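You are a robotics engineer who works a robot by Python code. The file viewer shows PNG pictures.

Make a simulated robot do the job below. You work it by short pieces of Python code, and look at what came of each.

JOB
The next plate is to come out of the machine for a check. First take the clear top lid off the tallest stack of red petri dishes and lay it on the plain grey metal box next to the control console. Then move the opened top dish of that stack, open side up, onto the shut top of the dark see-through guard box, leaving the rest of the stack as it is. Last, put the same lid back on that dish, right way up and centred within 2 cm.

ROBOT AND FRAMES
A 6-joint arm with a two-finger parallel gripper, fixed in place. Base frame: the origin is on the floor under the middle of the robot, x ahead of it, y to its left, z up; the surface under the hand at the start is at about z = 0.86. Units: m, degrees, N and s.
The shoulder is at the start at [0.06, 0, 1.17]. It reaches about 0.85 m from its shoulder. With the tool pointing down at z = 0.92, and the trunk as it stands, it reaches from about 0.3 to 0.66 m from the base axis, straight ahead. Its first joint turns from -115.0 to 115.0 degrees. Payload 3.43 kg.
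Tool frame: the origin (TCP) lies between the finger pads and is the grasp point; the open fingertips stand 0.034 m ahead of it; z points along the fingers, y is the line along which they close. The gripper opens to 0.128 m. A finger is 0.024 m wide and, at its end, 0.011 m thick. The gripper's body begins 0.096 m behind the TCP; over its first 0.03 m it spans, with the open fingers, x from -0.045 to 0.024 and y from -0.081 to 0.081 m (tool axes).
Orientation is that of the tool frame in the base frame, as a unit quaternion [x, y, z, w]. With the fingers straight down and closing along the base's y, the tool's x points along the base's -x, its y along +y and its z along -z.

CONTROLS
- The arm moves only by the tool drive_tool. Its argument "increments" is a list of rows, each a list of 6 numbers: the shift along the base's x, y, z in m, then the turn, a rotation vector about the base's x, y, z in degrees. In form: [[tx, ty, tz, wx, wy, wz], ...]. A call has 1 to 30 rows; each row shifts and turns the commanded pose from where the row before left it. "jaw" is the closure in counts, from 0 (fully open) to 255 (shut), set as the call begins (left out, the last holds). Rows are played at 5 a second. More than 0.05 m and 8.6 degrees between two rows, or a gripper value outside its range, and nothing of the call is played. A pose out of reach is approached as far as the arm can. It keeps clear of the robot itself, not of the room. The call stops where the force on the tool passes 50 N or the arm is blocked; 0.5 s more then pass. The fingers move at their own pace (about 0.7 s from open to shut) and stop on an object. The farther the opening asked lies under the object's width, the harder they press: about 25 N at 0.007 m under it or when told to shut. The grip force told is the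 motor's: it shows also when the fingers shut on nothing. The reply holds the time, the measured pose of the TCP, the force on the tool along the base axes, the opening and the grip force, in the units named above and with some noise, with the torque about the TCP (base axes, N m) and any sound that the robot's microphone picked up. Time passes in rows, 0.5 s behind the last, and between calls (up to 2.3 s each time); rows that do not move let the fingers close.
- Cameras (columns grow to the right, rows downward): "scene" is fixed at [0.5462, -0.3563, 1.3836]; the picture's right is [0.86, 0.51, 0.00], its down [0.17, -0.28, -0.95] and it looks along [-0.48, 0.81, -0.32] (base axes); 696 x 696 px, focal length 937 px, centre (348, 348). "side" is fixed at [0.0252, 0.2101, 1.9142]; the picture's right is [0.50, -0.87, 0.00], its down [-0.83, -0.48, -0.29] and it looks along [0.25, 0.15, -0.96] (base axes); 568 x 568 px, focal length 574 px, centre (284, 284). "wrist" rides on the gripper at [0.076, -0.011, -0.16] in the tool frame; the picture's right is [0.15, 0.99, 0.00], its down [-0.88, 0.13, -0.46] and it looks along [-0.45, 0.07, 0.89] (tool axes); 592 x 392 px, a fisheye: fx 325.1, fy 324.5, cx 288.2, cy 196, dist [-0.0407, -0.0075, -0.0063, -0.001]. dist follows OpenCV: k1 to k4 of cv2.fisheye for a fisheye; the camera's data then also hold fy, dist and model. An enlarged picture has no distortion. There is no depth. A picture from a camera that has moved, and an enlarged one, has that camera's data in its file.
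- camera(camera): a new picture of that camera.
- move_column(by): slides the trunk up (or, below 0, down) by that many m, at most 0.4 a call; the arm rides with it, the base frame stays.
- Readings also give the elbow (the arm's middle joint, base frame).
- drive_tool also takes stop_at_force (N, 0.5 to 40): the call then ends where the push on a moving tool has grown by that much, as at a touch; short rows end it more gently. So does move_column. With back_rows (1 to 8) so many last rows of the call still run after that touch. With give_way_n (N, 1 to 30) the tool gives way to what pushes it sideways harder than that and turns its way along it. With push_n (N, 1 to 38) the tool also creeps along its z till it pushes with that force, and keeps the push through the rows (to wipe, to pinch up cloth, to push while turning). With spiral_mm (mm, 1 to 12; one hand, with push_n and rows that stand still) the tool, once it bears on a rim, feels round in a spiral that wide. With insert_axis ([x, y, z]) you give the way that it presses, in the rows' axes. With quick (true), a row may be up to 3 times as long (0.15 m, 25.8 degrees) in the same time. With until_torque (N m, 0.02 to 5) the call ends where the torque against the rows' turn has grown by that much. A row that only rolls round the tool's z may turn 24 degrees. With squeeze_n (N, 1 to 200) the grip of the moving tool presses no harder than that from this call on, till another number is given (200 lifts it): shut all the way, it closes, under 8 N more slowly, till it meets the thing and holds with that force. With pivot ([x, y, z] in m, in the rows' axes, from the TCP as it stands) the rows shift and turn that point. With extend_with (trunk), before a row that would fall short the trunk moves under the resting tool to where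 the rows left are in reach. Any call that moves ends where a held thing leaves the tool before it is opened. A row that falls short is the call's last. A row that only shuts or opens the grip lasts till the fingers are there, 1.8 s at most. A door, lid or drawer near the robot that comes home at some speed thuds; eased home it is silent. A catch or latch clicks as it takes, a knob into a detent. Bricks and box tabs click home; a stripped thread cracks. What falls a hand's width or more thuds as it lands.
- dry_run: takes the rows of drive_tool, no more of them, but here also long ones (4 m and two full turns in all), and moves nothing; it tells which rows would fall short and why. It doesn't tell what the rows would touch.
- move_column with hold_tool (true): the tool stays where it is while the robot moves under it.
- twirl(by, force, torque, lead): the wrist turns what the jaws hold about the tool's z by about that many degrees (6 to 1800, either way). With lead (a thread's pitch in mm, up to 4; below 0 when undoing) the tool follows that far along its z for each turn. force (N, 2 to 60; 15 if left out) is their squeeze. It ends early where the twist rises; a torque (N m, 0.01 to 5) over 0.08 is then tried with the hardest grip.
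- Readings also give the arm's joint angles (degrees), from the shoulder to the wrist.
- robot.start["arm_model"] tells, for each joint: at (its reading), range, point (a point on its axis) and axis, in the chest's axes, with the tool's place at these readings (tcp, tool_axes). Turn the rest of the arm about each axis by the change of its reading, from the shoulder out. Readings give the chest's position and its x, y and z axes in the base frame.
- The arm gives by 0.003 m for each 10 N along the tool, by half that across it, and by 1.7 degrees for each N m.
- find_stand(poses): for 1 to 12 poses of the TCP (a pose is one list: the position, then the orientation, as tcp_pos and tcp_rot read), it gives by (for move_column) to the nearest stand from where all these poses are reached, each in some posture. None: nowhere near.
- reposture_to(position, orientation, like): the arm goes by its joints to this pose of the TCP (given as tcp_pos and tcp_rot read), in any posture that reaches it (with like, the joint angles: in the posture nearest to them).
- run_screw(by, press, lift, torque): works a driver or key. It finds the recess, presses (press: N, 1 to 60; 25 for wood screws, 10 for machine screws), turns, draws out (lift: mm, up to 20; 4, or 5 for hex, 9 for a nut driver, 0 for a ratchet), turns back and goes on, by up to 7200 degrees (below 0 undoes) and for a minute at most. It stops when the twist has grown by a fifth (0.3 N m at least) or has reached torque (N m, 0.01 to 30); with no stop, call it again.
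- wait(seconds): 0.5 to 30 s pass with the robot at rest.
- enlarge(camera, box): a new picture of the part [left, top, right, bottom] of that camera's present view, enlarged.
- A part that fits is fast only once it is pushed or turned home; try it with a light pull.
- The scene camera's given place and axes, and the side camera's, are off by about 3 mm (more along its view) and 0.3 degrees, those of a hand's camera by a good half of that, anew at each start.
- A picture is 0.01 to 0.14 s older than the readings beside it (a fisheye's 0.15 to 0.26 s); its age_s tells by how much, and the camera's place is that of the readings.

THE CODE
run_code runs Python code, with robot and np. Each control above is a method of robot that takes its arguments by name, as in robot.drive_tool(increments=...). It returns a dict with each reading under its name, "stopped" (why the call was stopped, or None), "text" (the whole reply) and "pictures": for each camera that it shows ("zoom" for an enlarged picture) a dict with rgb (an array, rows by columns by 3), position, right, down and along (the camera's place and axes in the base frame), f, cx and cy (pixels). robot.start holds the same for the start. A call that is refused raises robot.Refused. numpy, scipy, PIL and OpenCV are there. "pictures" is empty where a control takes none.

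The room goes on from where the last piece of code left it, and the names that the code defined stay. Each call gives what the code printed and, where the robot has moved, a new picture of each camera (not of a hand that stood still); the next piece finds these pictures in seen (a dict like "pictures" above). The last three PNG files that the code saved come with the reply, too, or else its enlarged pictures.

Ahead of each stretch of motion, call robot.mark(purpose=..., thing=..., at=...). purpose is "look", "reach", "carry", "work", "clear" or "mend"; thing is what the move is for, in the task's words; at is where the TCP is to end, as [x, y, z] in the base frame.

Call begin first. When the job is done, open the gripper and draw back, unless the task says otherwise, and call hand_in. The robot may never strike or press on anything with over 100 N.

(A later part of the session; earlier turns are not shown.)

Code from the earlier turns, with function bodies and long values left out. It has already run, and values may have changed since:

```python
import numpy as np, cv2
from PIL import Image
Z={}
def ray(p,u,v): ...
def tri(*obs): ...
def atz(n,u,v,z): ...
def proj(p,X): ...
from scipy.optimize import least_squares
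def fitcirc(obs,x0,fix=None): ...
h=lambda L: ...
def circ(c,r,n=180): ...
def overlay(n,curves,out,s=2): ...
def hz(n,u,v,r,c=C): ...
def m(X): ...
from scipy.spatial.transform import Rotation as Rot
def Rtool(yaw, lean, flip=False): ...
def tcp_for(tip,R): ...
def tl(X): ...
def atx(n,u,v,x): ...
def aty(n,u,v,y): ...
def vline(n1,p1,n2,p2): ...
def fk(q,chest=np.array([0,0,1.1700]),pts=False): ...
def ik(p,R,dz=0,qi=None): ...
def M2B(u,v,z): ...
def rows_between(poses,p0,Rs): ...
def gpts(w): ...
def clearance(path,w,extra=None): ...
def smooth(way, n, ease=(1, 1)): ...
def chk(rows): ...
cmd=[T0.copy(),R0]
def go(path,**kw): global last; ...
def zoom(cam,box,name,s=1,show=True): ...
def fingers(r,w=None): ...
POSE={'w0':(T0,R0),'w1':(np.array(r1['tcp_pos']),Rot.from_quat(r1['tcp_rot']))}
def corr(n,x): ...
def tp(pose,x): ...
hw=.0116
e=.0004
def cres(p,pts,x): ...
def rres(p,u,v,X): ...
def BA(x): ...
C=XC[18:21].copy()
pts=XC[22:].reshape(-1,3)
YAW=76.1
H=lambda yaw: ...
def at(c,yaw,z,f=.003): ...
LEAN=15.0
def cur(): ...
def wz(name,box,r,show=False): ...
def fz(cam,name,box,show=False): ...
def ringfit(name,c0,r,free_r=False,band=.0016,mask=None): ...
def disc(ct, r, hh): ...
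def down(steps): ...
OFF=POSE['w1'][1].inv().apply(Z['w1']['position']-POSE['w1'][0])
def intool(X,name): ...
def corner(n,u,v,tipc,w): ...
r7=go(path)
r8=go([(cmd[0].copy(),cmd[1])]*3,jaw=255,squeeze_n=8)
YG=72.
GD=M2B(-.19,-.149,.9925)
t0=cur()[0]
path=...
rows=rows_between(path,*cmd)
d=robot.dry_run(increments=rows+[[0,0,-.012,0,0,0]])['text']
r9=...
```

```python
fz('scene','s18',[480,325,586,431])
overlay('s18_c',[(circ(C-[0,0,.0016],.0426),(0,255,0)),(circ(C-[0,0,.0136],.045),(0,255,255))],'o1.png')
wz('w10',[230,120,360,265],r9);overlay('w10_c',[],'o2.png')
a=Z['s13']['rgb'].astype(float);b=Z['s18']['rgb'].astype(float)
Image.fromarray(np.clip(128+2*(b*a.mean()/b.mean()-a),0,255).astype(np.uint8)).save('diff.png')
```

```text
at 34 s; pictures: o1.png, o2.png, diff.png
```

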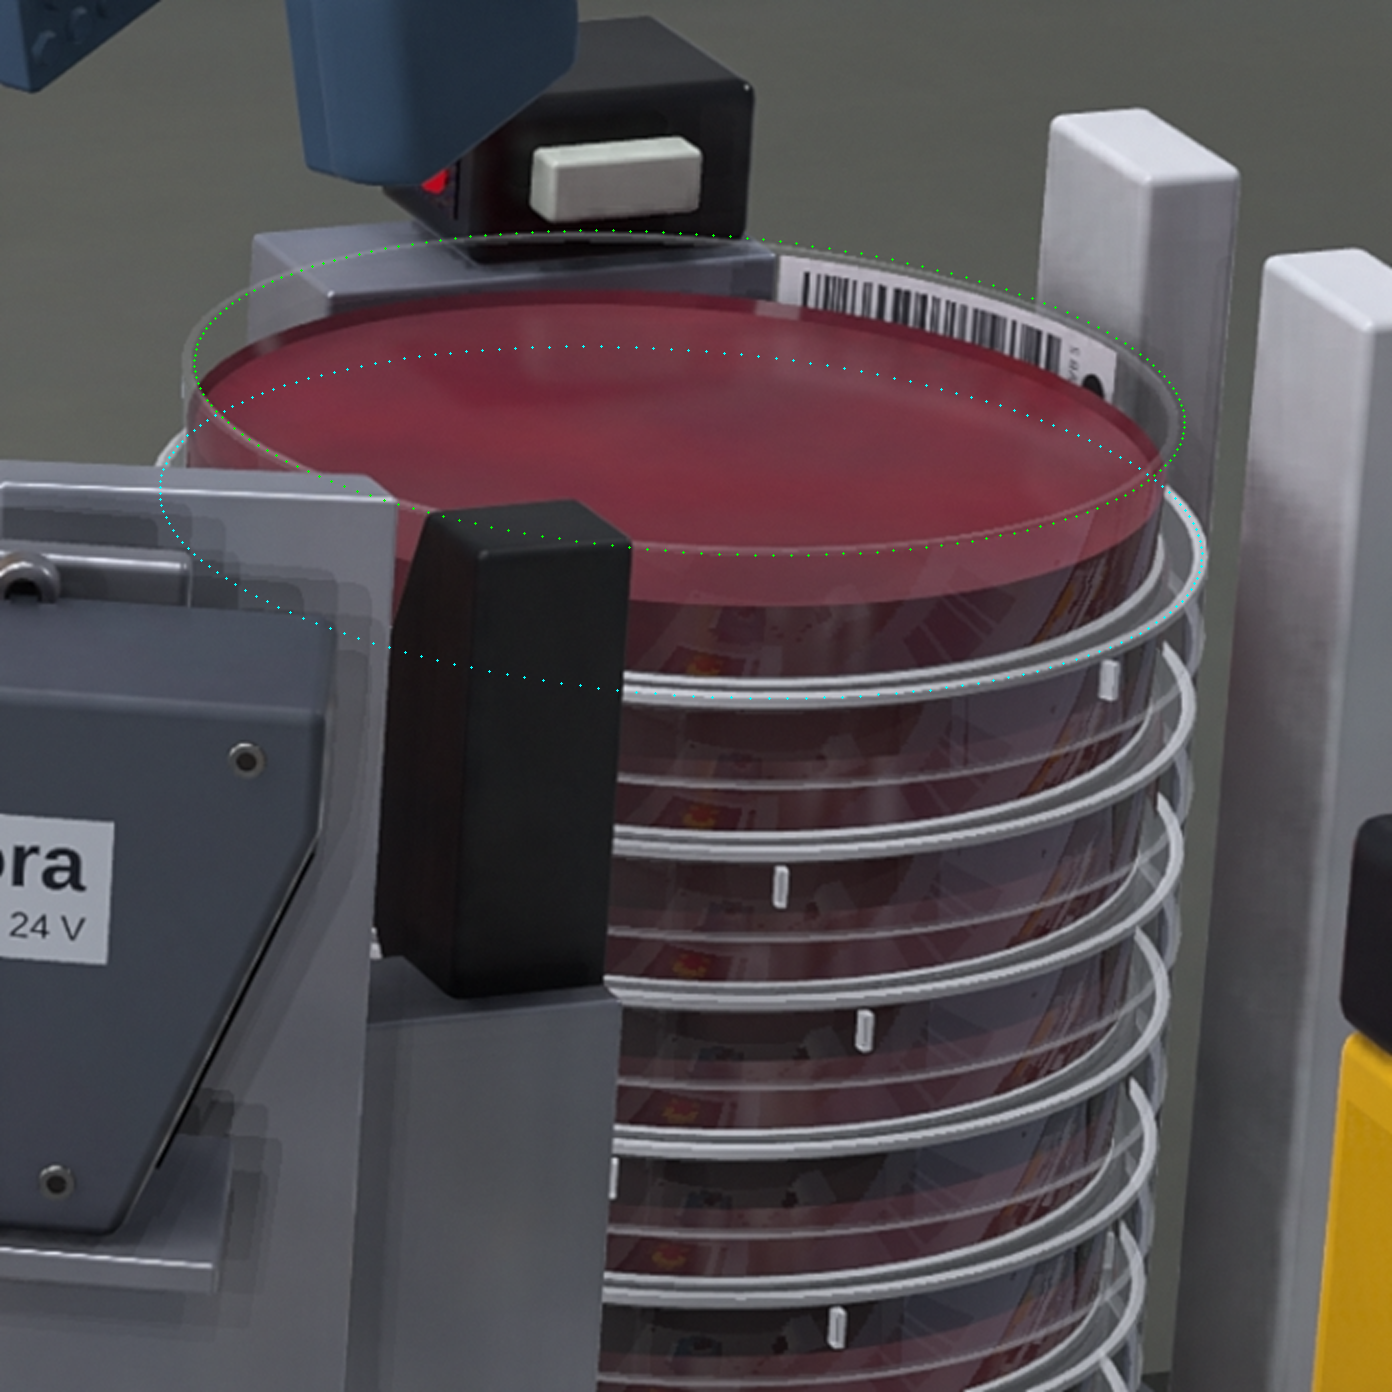

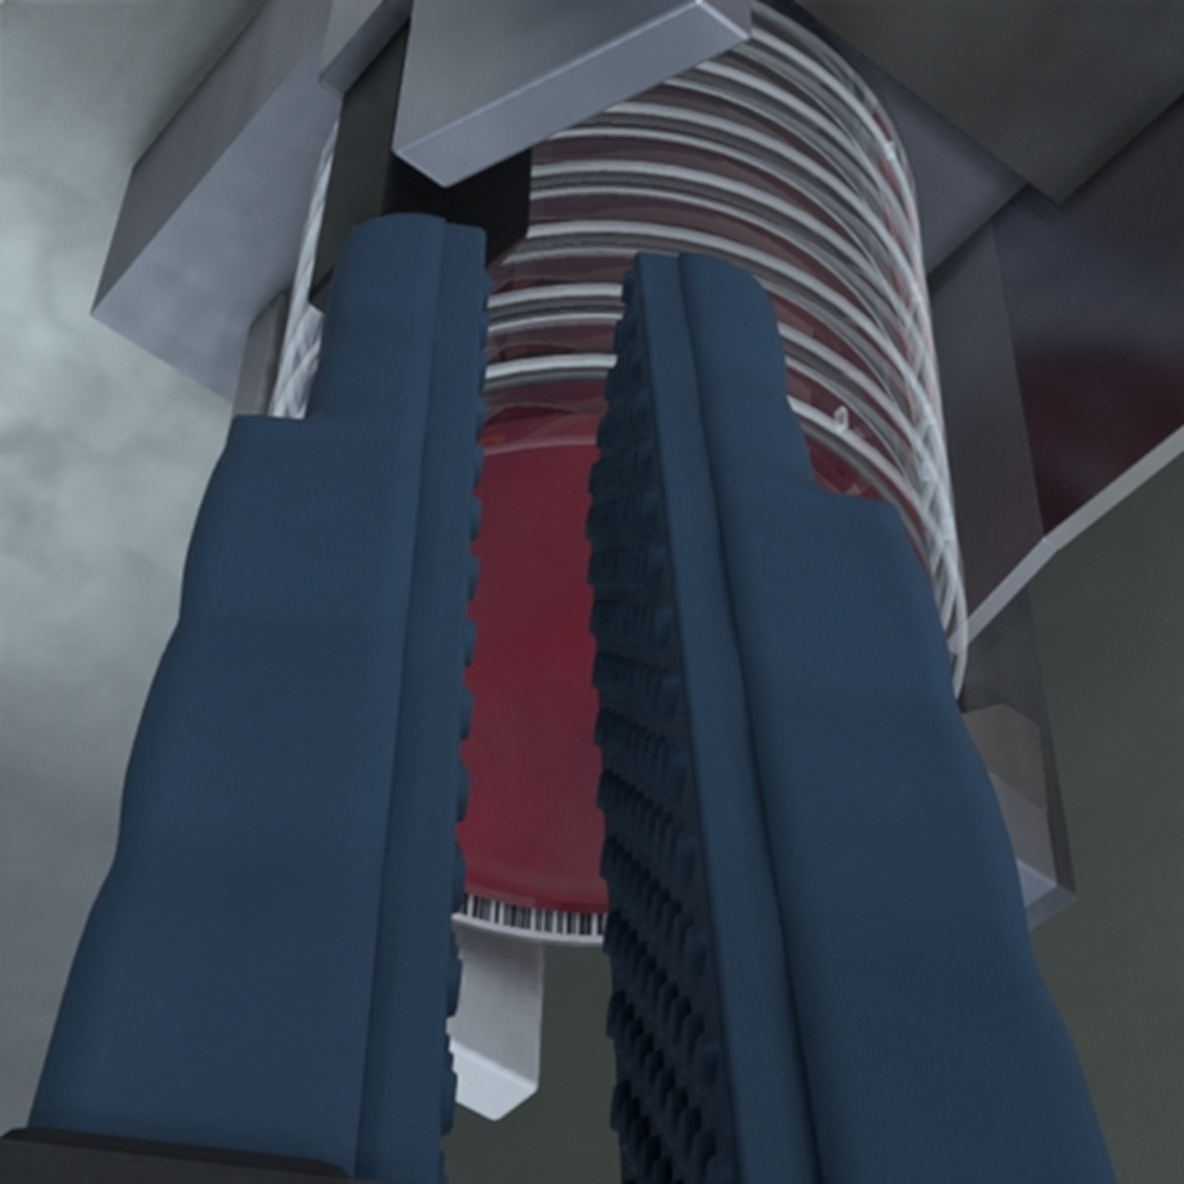

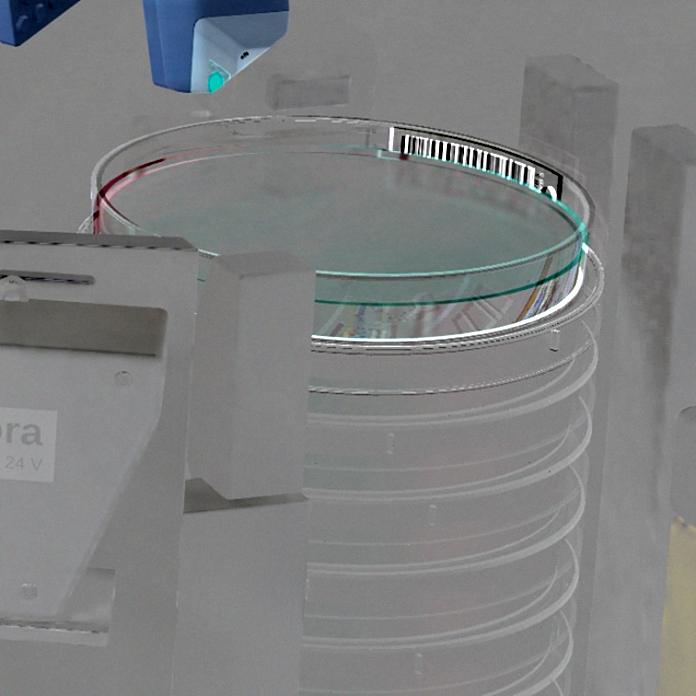

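```python
print(cur())
CD=C+np.array([-.0008,-.0003,0])
path=smooth([cur(),(M2B(-.04,-.04,1.07),YAW,LEAN),(M2B(-.011,-.012,1.054),YAW,LEAN),(at(CD,YAW,1.038,.0015),YAW,LEAN),(at(CD,YAW,1.0225,.002),YAW,LEAN)],14,ease=(1,2))
print(clearance(path,.1045))
d=robot.dry_run(increments=rows_between(path,*cmd))['text'];print(d)
if 'every row' in d:
    robot.mark(purpose='mend',thing='opened top dish of the tallest stack',at=[float(x) for x in path[-1][0]-[0,0,.004]])
    r10=go(path,jaw=48)
    wz('w11',[180,60,400,260],r10);fz('scene','s19',[465,300,605,410])
    overlay('w11_c',[],'o1.png');overlay('s19_c',[(fingers(r10),(255,255,0))],'o2.png')
```

```text
(array([0.20897928, 0.5372311 , 1.0778738 ]), 74.90138787929132, 15.09916576683616)
{'post': (0.044, 13), 'catch': (0.022, 9), 'latch': (0.017, 9), 'curtL': (0.012, 10), 'reader': (0.029, 0), 'black': (0.034, 5), 'p1': (0.05, 10), 'p2': (0.014, 13), 'sens': (0.02, 12), 'sensb': (0.009, 12)}
every row is in reach
(14, np.float64(0.0126), np.float64(0.4))
time: 36.5
tcp_pos: [0.2105, 0.6177, 1.0576]
tcp_rot: [-0.611, 0.781, 0.082, 0.103]
ft_force: [-0.7, -0.4, -0.1]
torque: [0.01, 0.04, 0.0]
gripper_width: 0.1035
finger_force: 0.0
joint angles: [-76.1, 56.3, 0.0, 41.4, 0.2, 67.1, -0.1]
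elbow: [0.1244, 0.2574, 1.3062]
joints allow a turn about the tool's z of: [170.0, -170.0]
trunk travel left (down, up): [-0.85, 0.14]
chest position: [-0.0005, -0.0011, 1.17]
chest axes: [[1.0, 0.0, 0.0001], [0.0, 1.0, 0.0001], [-0.0001, -0.0001, 1.0]]
err [-0.0024 -0.0044  0.0023] [ 0.15  0.09 -0.01] tip [0.2126 0.6263 1.0248]
at 37 s; pictures: scene, wrist, side, o1.png, o2.png
```

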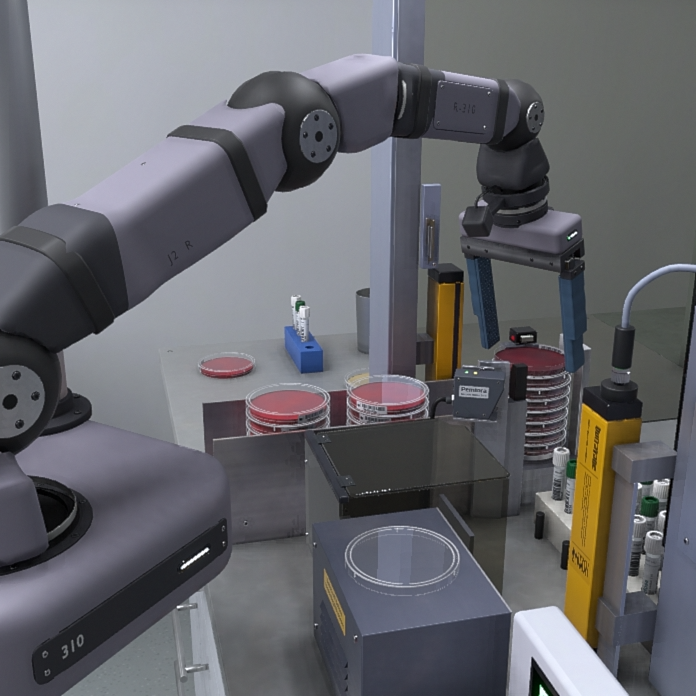

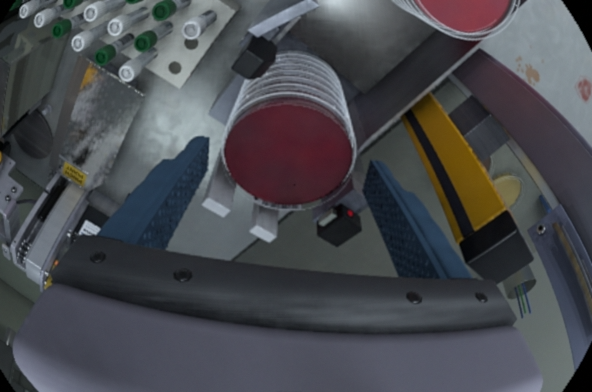

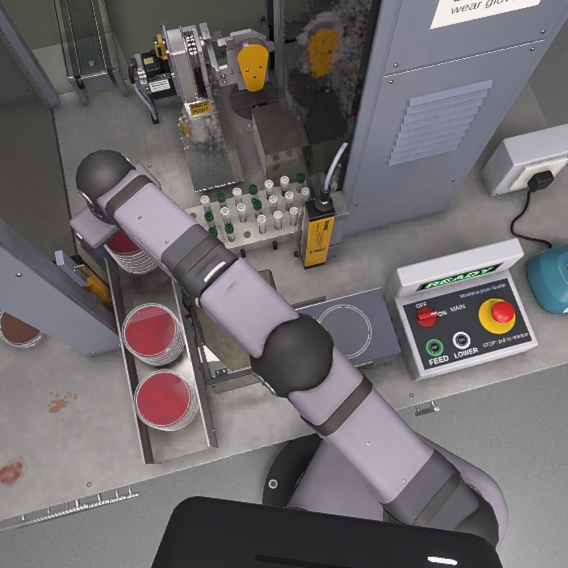

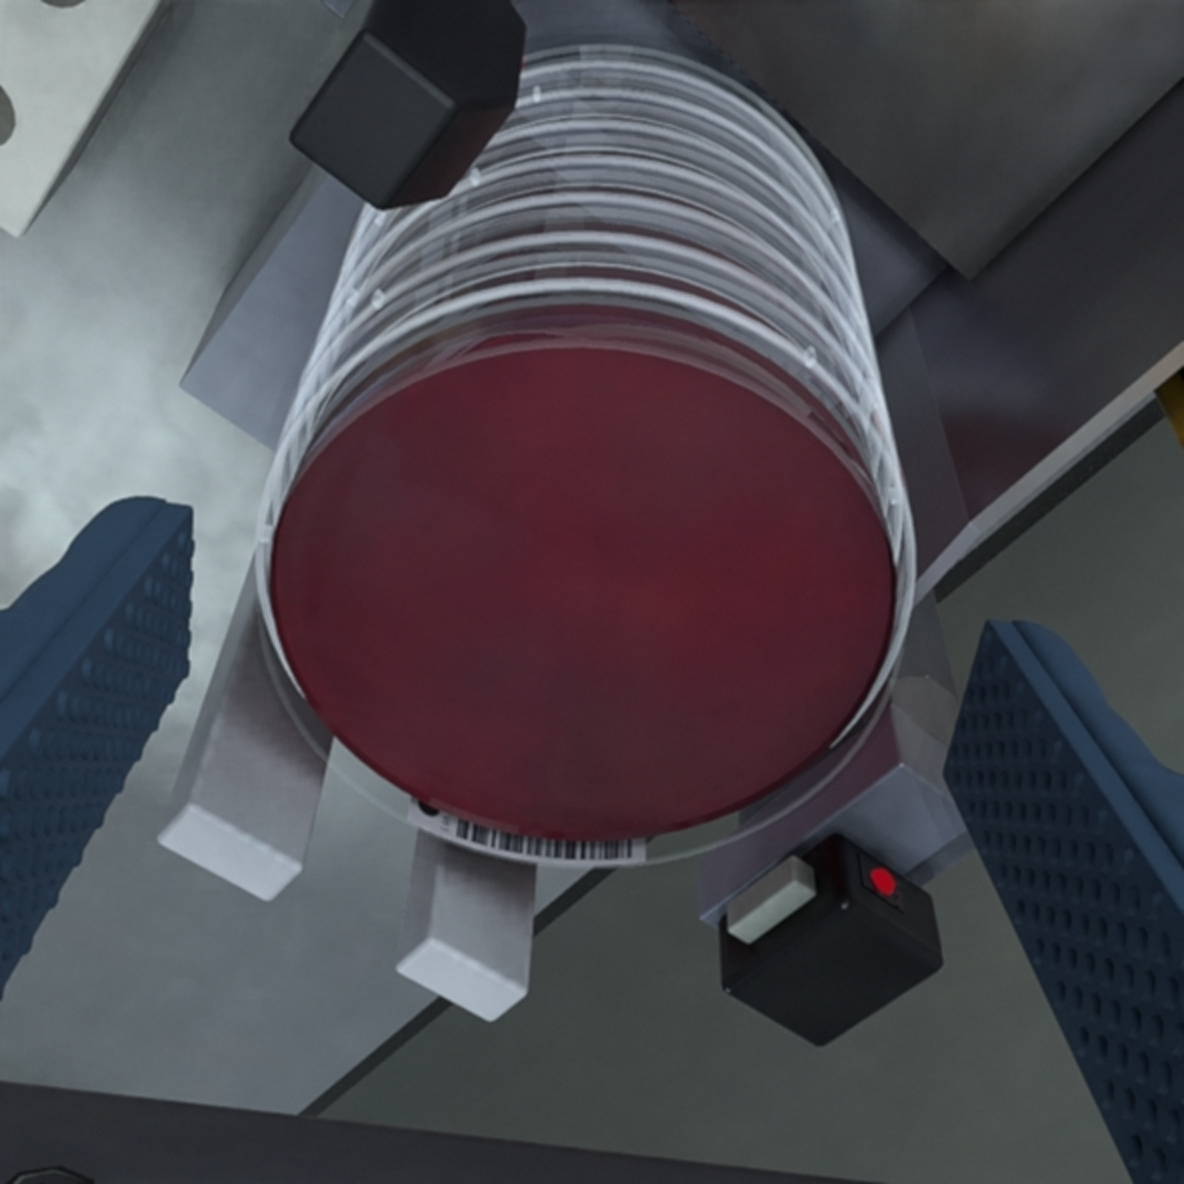

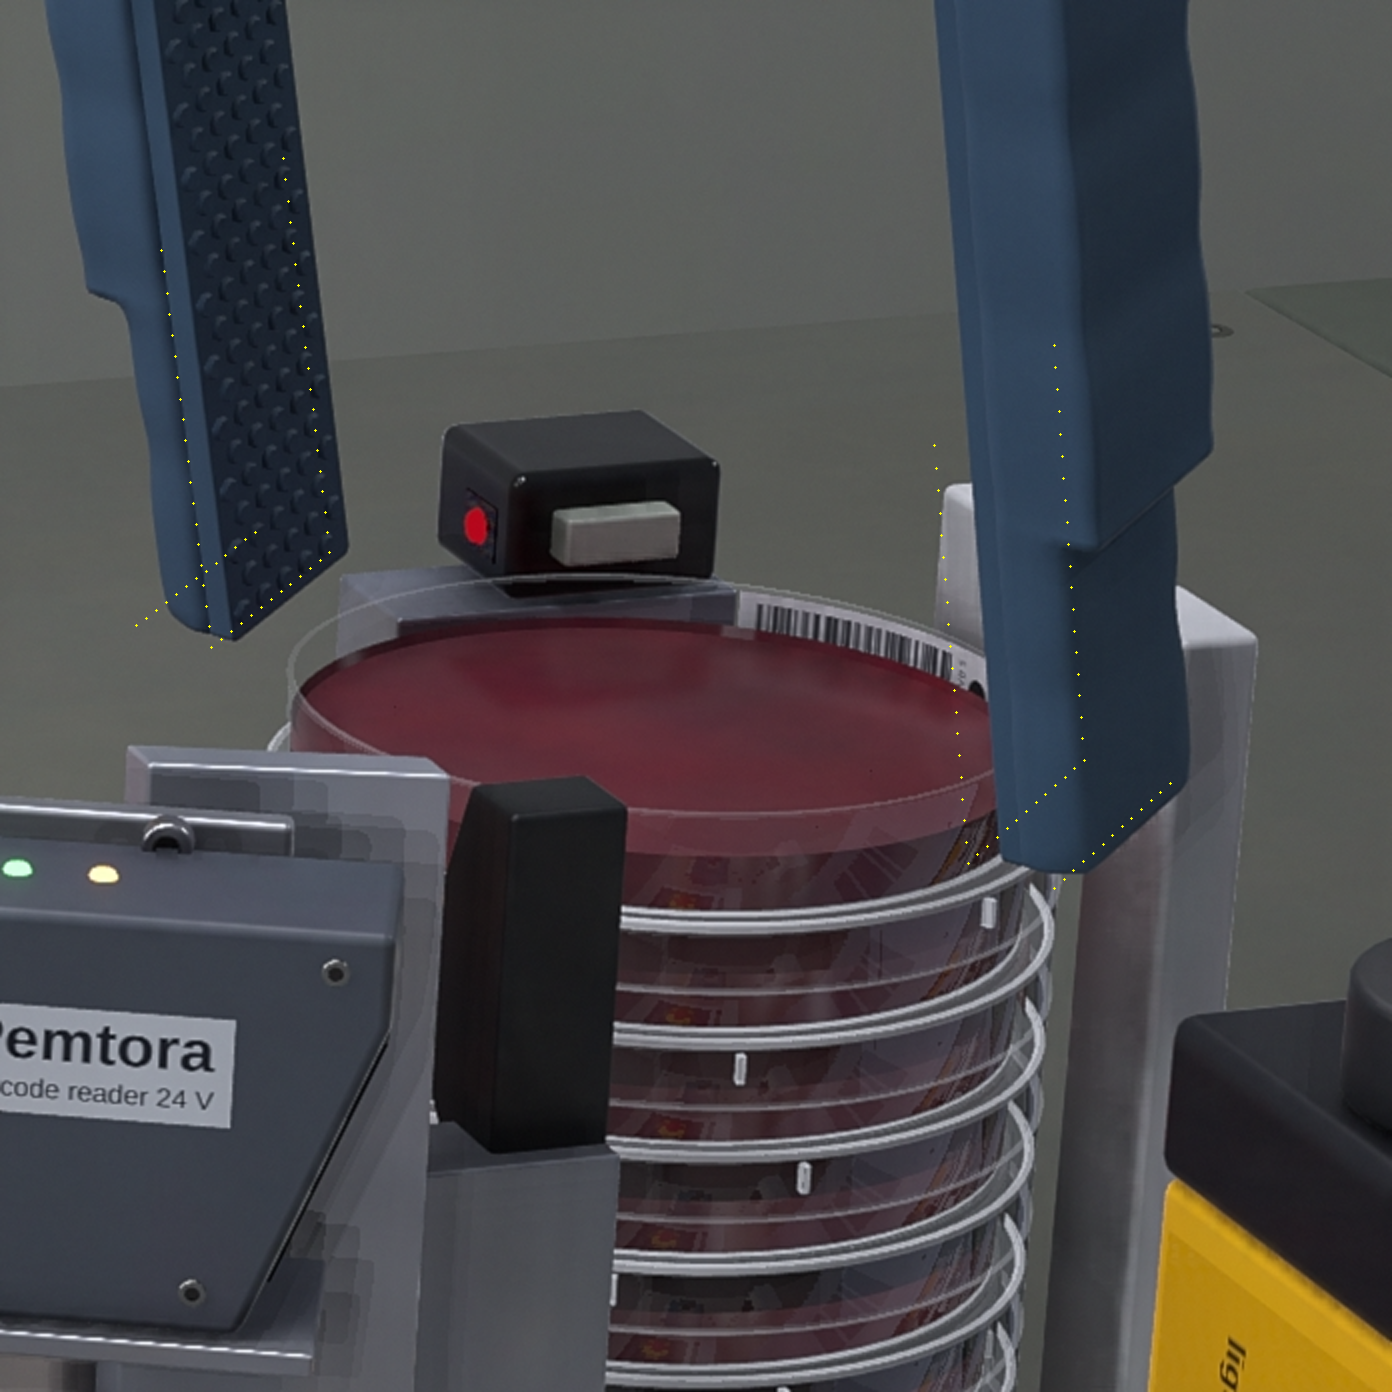

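```python
def locate(wn,wobs,sn,sobs,w):
    R=POSE[wn][1];p0=Z[wn]['position']-R.apply(OFF)
    def f(x):
        dR=Rot.from_rotvec(x[3:]);R2=dR*R;p=dict(Z[wn+'_c'])
        p['position']=x[:3]+dR.apply(p['position']-p0)
        for a in ('right','down','along'): p[a]=dR.apply(p[a])
        r=[rres(p,u/2,v/2,pts[i])/.0003 for i,(u,v) in wobs.items()]
        r.append(rres(Z[sn+'_c'],sobs[0]/2,sobs[1]/2,x[:3]+R2.apply([hw,w/2+e,.034]))/.0003)
        r.append(x[3:]/np.radians(.1))
        return np.concatenate(r)
    s=least_squares(f,np.r_[p0,0,0,0],x_scale=.001)
    tip=s.x[:3]+(Rot.from_rotvec(s.x[3:])*R).apply([0,0,.034]);d=tip-C
    return 'tip %s fwd %.4f left %.4f z %.4f maxres %.1f'%(tip.round(4),d@H(YAW),d@H(YAW+90),tip[2],np.abs(s.fun).max())
print('lid ',locate('w2',{0:(895,873),1:(292,96),2:(461,62),4:(465,971),5:(229,838),6:(913,752)},'s9',(245,661),.108))
print('dish1',locate('w7',{0:(898,881),1:(290,103),2:(461,69),4:(465,982),5:(227,849),6:(918,760)},'s15',(260,672),.1045))
print('now ',locate('w11',{0:(882,881),1:(291,137),2:(453,104),4:(462,980),5:(231,851),6:(901,763)},'s19',(234,640),.1035))
dw=h([(268,580),(290,490),(360,405),(470,358),(590,346),(710,368),(810,430),(875,520),(898,620),(865,730),(790,812),(690,856),(585,865),(470,846),(370,787),(300,705)])
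print(fitcirc([('s18_c',h([(186,360),(230,300),(350,256),(600,232),(800,247),(1000,292),(1130,357),(1174,425),(1120,488),(1000,528),(800,551),(650,546),(260,450)]))],[*C,.0426],fix={2:1.0259}))
print(fitcirc([('s13_c',h([(196,360),(240,300),(360,256),(600,233),(800,246),(1000,289),(1140,357),(1185,425),(1130,490),(1000,533),(800,555),(650,549),(270,453)]))],[*C,.0426],fix={2:1.0259}))
```

```text
lid  tip [0.2181 0.631  1.0247] fwd 0.0027 left -0.0021 z 1.0247 maxres 17.6
dish1 tip [0.2183 0.6305 1.0228] fwd 0.0022 left -0.0025 z 1.0228 maxres 17.5
now  tip [0.2169 0.6253 1.0278] fwd -0.0032 left -0.0023 z 1.0278 maxres 17.3
(array([0.2145, 0.6288, 1.0259, 0.0423]), np.float64(0.00029))
(array([0.2155, 0.6288, 1.0259, 0.0424]), np.float64(0.00022))
at 37 s; pictures: none, as the robot has not moved
```

```python
print('lid ',locate('w2',{0:(895,873),1:(292,96),4:(465,971),5:(229,838),6:(913,752)},'s9',(245,661),.108))
print('dish1',locate('w7',{0:(898,881),1:(290,103),4:(465,982),5:(227,849),6:(918,760)},'s15',(260,672),.1045))
print('now ',locate('w11',{0:(882,881),1:(291,137),4:(462,980),5:(231,851),6:(901,763)},'s19',(234,640),.1035))
for n in ('w2','w7','w8','w11'):
    R=POSE[n][1];d=Z[n]['position']-R.apply(OFF)+R.apply([0,0,.034]);print(n,d.round(4))
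```

```text
lid  tip [0.217  0.6342 1.0225] fwd 0.0055 left -0.0003 z 1.0225 maxres 4.4
dish1 tip [0.2172 0.6337 1.0207] fwd 0.0050 left -0.0007 z 1.0207 maxres 2.2
now  tip [0.2158 0.6284 1.0258] fwd -0.0005 left -0.0005 z 1.0258 maxres 2.8
w2 [0.2162 0.6333 1.0216]
w7 [0.2178 0.6318 1.0193]
w8 [0.2183 0.6319 1.0197]
w11 [0.2144 0.6275 1.0245]
at 37 s; pictures: none, as the robot has not moved
```

```python
t0=cur()[0]
path=smooth([cur(),(t0+[0,0,-.0070]+.001*H(YAW+90)+.0033*H(YAW),YAW,LEAN)],4)
r11=go(path)
wz('w12',[180,60,400,260],r11);fz('scene','s20',[465,300,605,410])
overlay('w12_c',[],'o1.png');overlay('s20_c',[],'o2.png')
R=POSE['w12'][1];print(Z['w12']['position']-R.apply(OFF)+R.apply([0,0,.034]))
```

```text
(4, np.float64(0.0025), np.float64(0.0))
time: 37.8
tcp_pos: [0.212, 0.6231, 1.0514]
tcp_rot: [-0.611, 0.781, 0.082, 0.103]
ft_force: [0.1, 0.4, -0.1]
torque: [0.04, 0.0, -0.01]
gripper_width: 0.1035
finger_force: 0.0
joint angles: [-76.2, 58.1, 0.0, 39.0, 0.2, 67.6, 0.0]
elbow: [0.1229, 0.2628, 1.297]
joints allow a turn about the tool's z of: [170.0, -170.0]
trunk travel left (down, up): [-0.85, 0.14]
chest position: [-0.0004, -0.0009, 1.17]
chest axes: [[1.0, 0.0, 0.0], [0.0, 1.0, -0.0001], [0.0, 0.0001, 1.0]]
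err [-0.0008 -0.0024  0.0031] [ 0.15  0.09 -0.01] tip [0.2141 0.6317 1.0186]
[0.21503833 0.63203252 1.01876515]
at 38 s; pictures: scene, wrist, side, o1.png, o2.png
```

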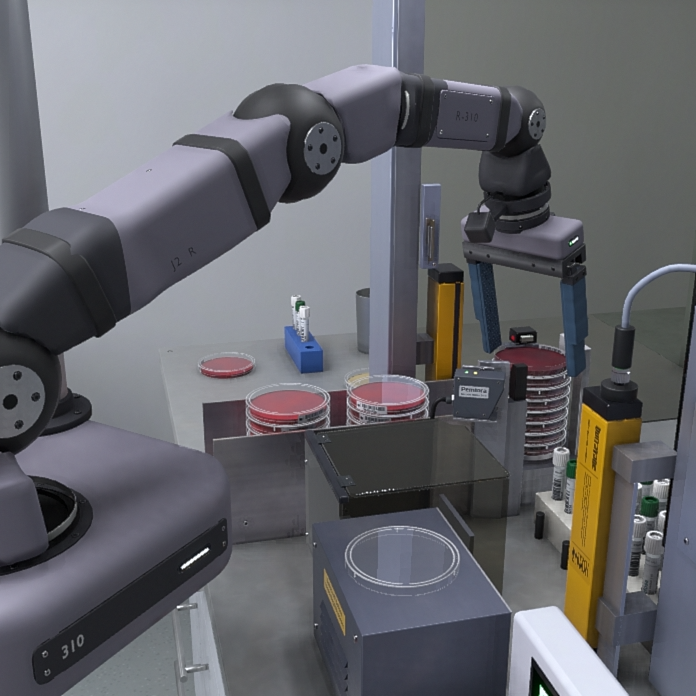

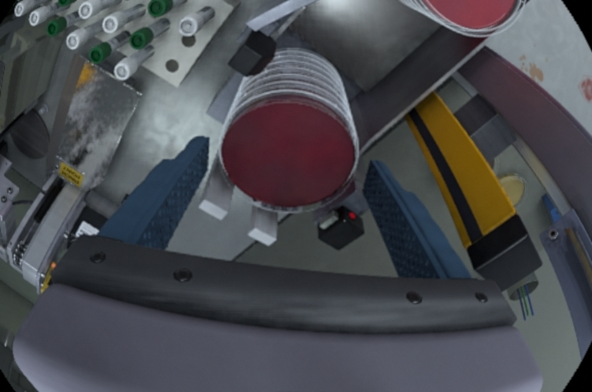

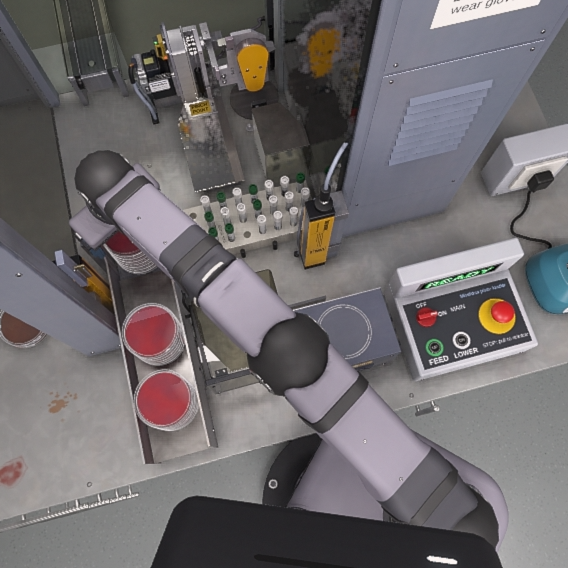

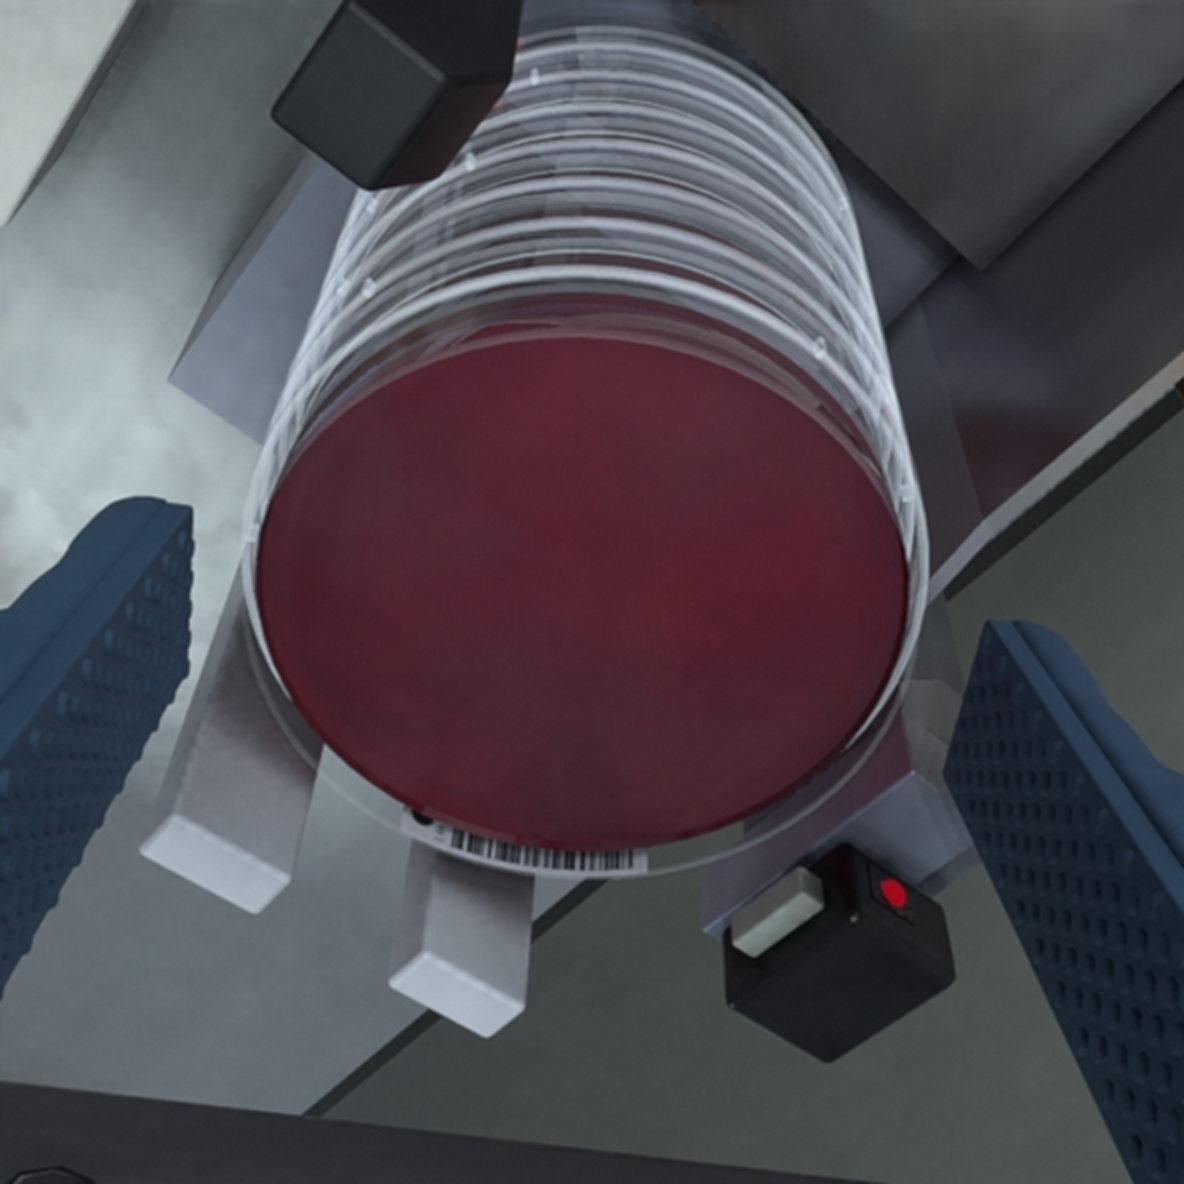

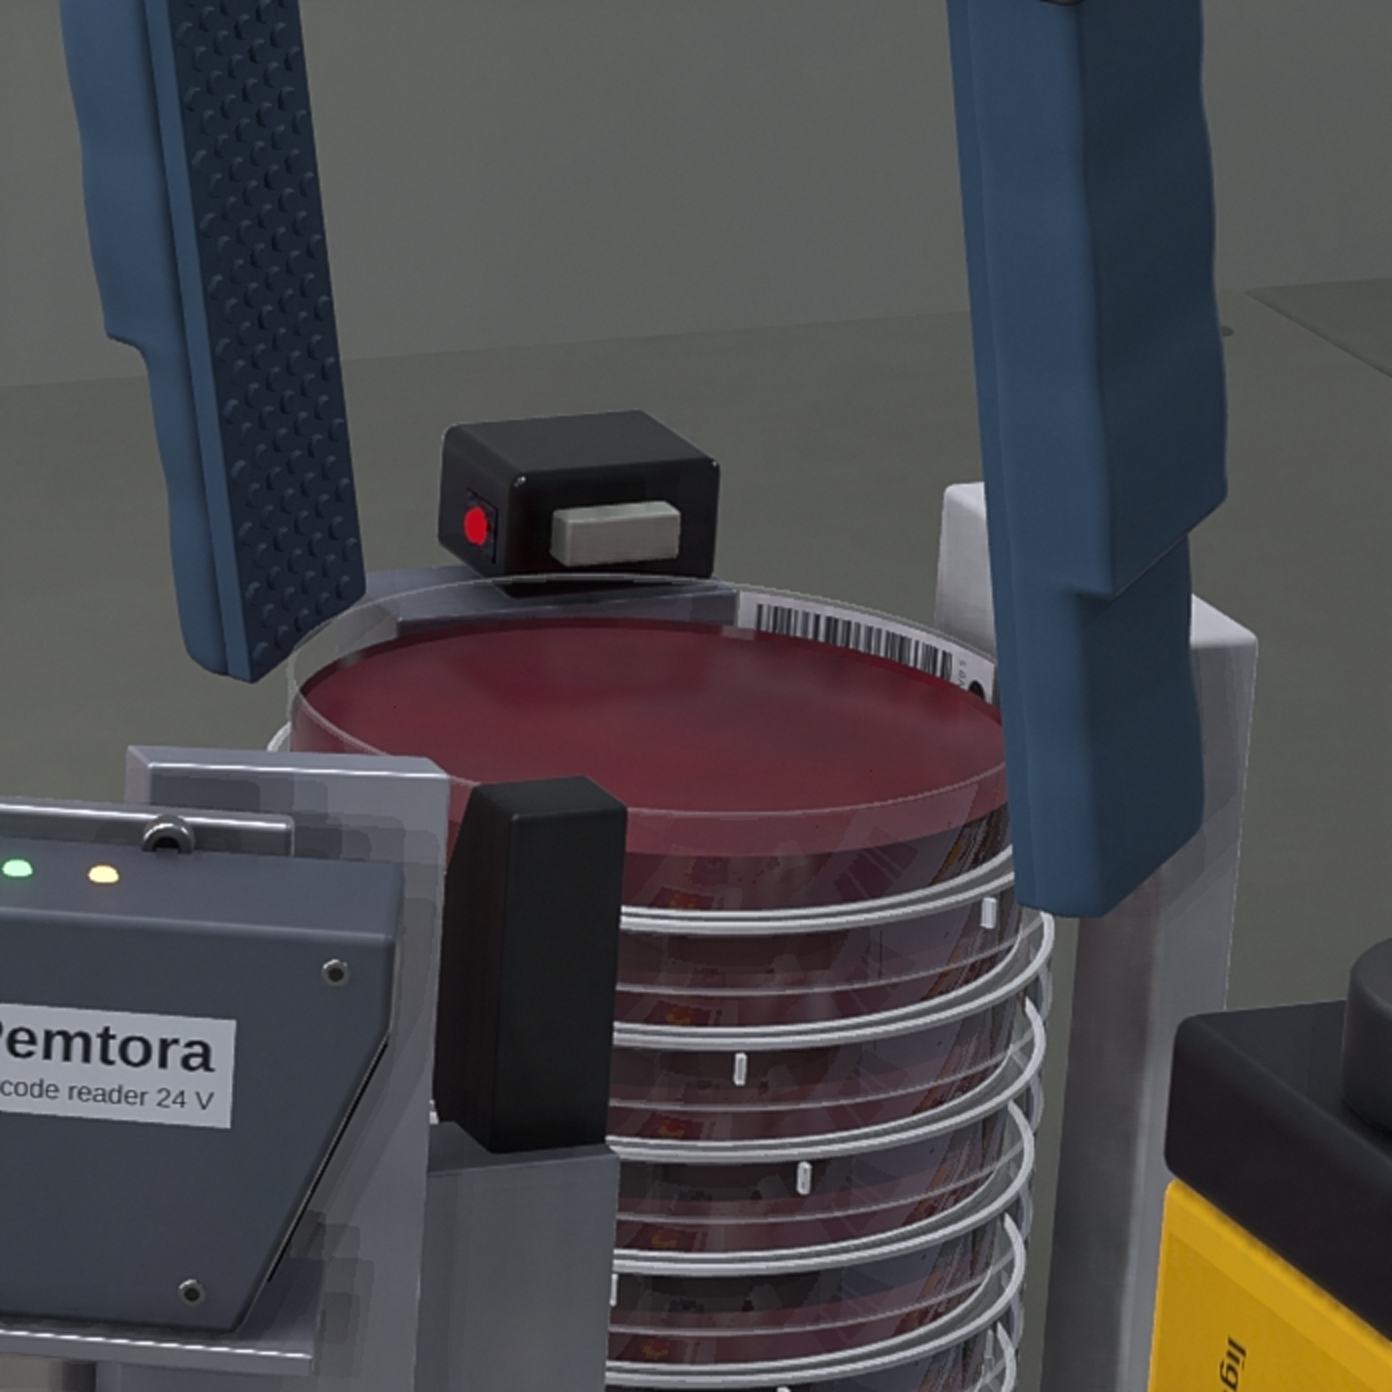

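```python
print('now ',locate('w12',{0:(893,892),1:(273,114),4:(457,995),5:(216,863),6:(913,772)},'s20',(251,682),.1035))
cmd[0]=np.array([0.2125,0.6226,1.0517])
r12=go([(cmd[0].copy(),cmd[1])]*4,jaw=255,squeeze_n=16)
wz('w13',[180,60,400,260],r12,show=True);fz('scene','s21',[465,300,605,410],show=True)
```

```text
now  tip [0.2163 0.6328 1.019 ] fwd 0.0039 left 0.0000 z 1.0190 maxres 2.5
(4, np.float64(0.0), np.float64(0.0))
time: 39.3
tcp_pos: [0.212, 0.623, 1.0515]
tcp_rot: [-0.611, 0.781, 0.082, 0.103]
ft_force: [-0.3, 1.1, -0.1]
mean force: [0.01, -0.11, -0.06]
torque: [0.01, 0.01, -0.03]
gripper_width: 0.0848
finger_force: 14.6
joint angles: [-76.2, 58.1, 0.0, 39.1, 0.2, 67.5, 0.0]
elbow: [0.1229, 0.2628, 1.297]
joints allow a turn about the tool's z of: [170.0, -170.0]
trunk travel left (down, up): [-0.85, 0.14]
chest position: [-0.0004, -0.001, 1.17]
chest axes: [[1.0, 0.0, 0.0], [0.0, 1.0, 0.0], [0.0, 0.0, 1.0]]
err [-0.0005  0.0004 -0.0002] [ 0.15  0.09 -0.01] tip [0.2141 0.6316 1.0187]
at 39 s; pictures: scene, wrist, side, w13.png, s21.png
```

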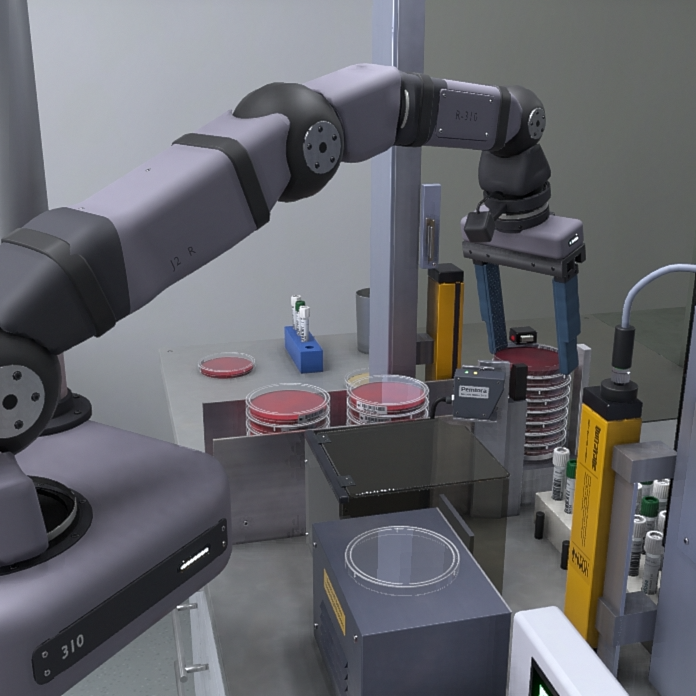

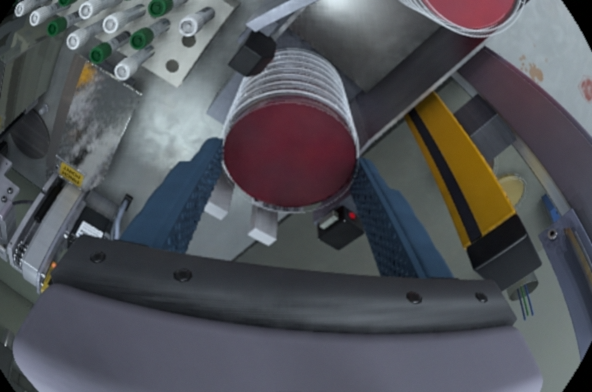

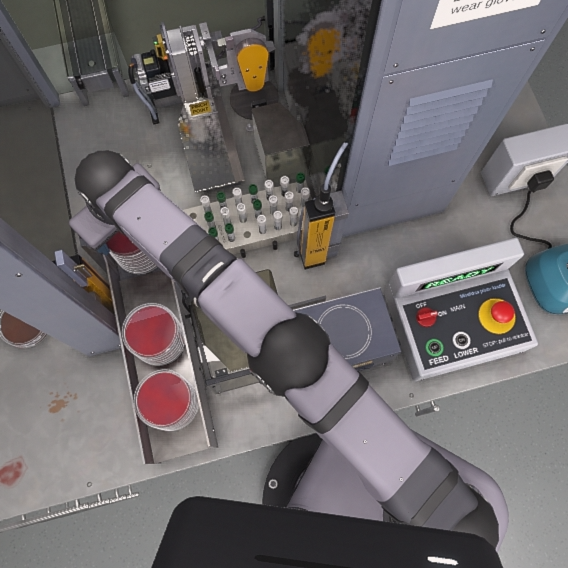

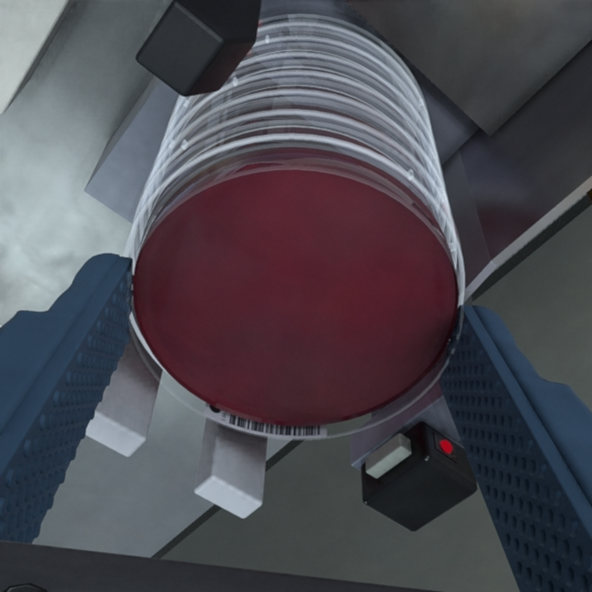

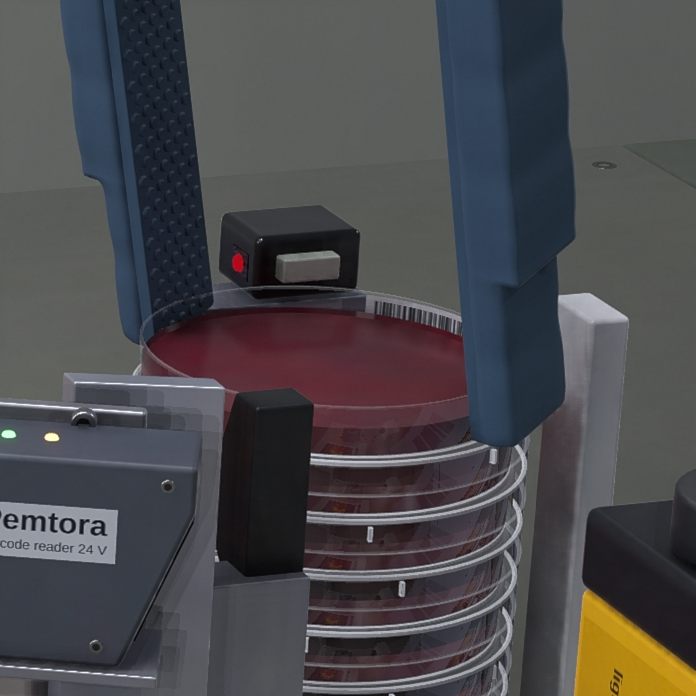

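```python
robot.mark(purpose='carry',thing='opened dish to the top of the guard box',at=[float(x) for x in tcp_for(at(GD,YG,.9975,.004),Rtool(YG,LEAN))])
r13=go([(cmd[0]+[0,0,z],cmd[1]) for z in (.0007,.002,.0036,.0054,.007,.008)])
wz('w14',[180,60,400,260],r13,show=True);fz('scene','s22',[465,300,605,410],show=True)
a=Z['w13']['rgb'].astype(float);b=Z['w14']['rgb'].astype(float)
Image.fromarray(np.clip(128+2*(b*a.mean()/b.mean()-a),0,255).astype(np.uint8)).save('diff.png')
```

```text
(6, np.float64(0.0018), np.float64(0.0))
time: 41.0
tcp_pos: [0.2119, 0.624, 1.0585]
tcp_rot: [-0.611, 0.781, 0.084, 0.104]
ft_force: [-0.2, 0.1, -1.6]
torque: [0.01, -0.04, -0.01]
gripper_width: 0.0848
finger_force: 13.8
joint angles: [-76.2, 58.2, 0.0, 37.5, 0.2, 69.0, 0.0]
elbow: [0.1229, 0.2628, 1.297]
joints allow a turn about the tool's z of: [170.0, -170.0]
trunk travel left (down, up): [-0.85, 0.14]
chest position: [-0.0004, -0.001, 1.17]
chest axes: [[1.0, 0.0, 0.0], [0.0, 1.0, 0.0], [0.0, 0.0, 1.0]]
err [-0.0006  0.0014 -0.0012] [0.4  0.14 0.01] tip [0.2139 0.6328 1.0257]
at 41 s; pictures: scene, wrist, side, w14.png, s22.png, diff.png
```

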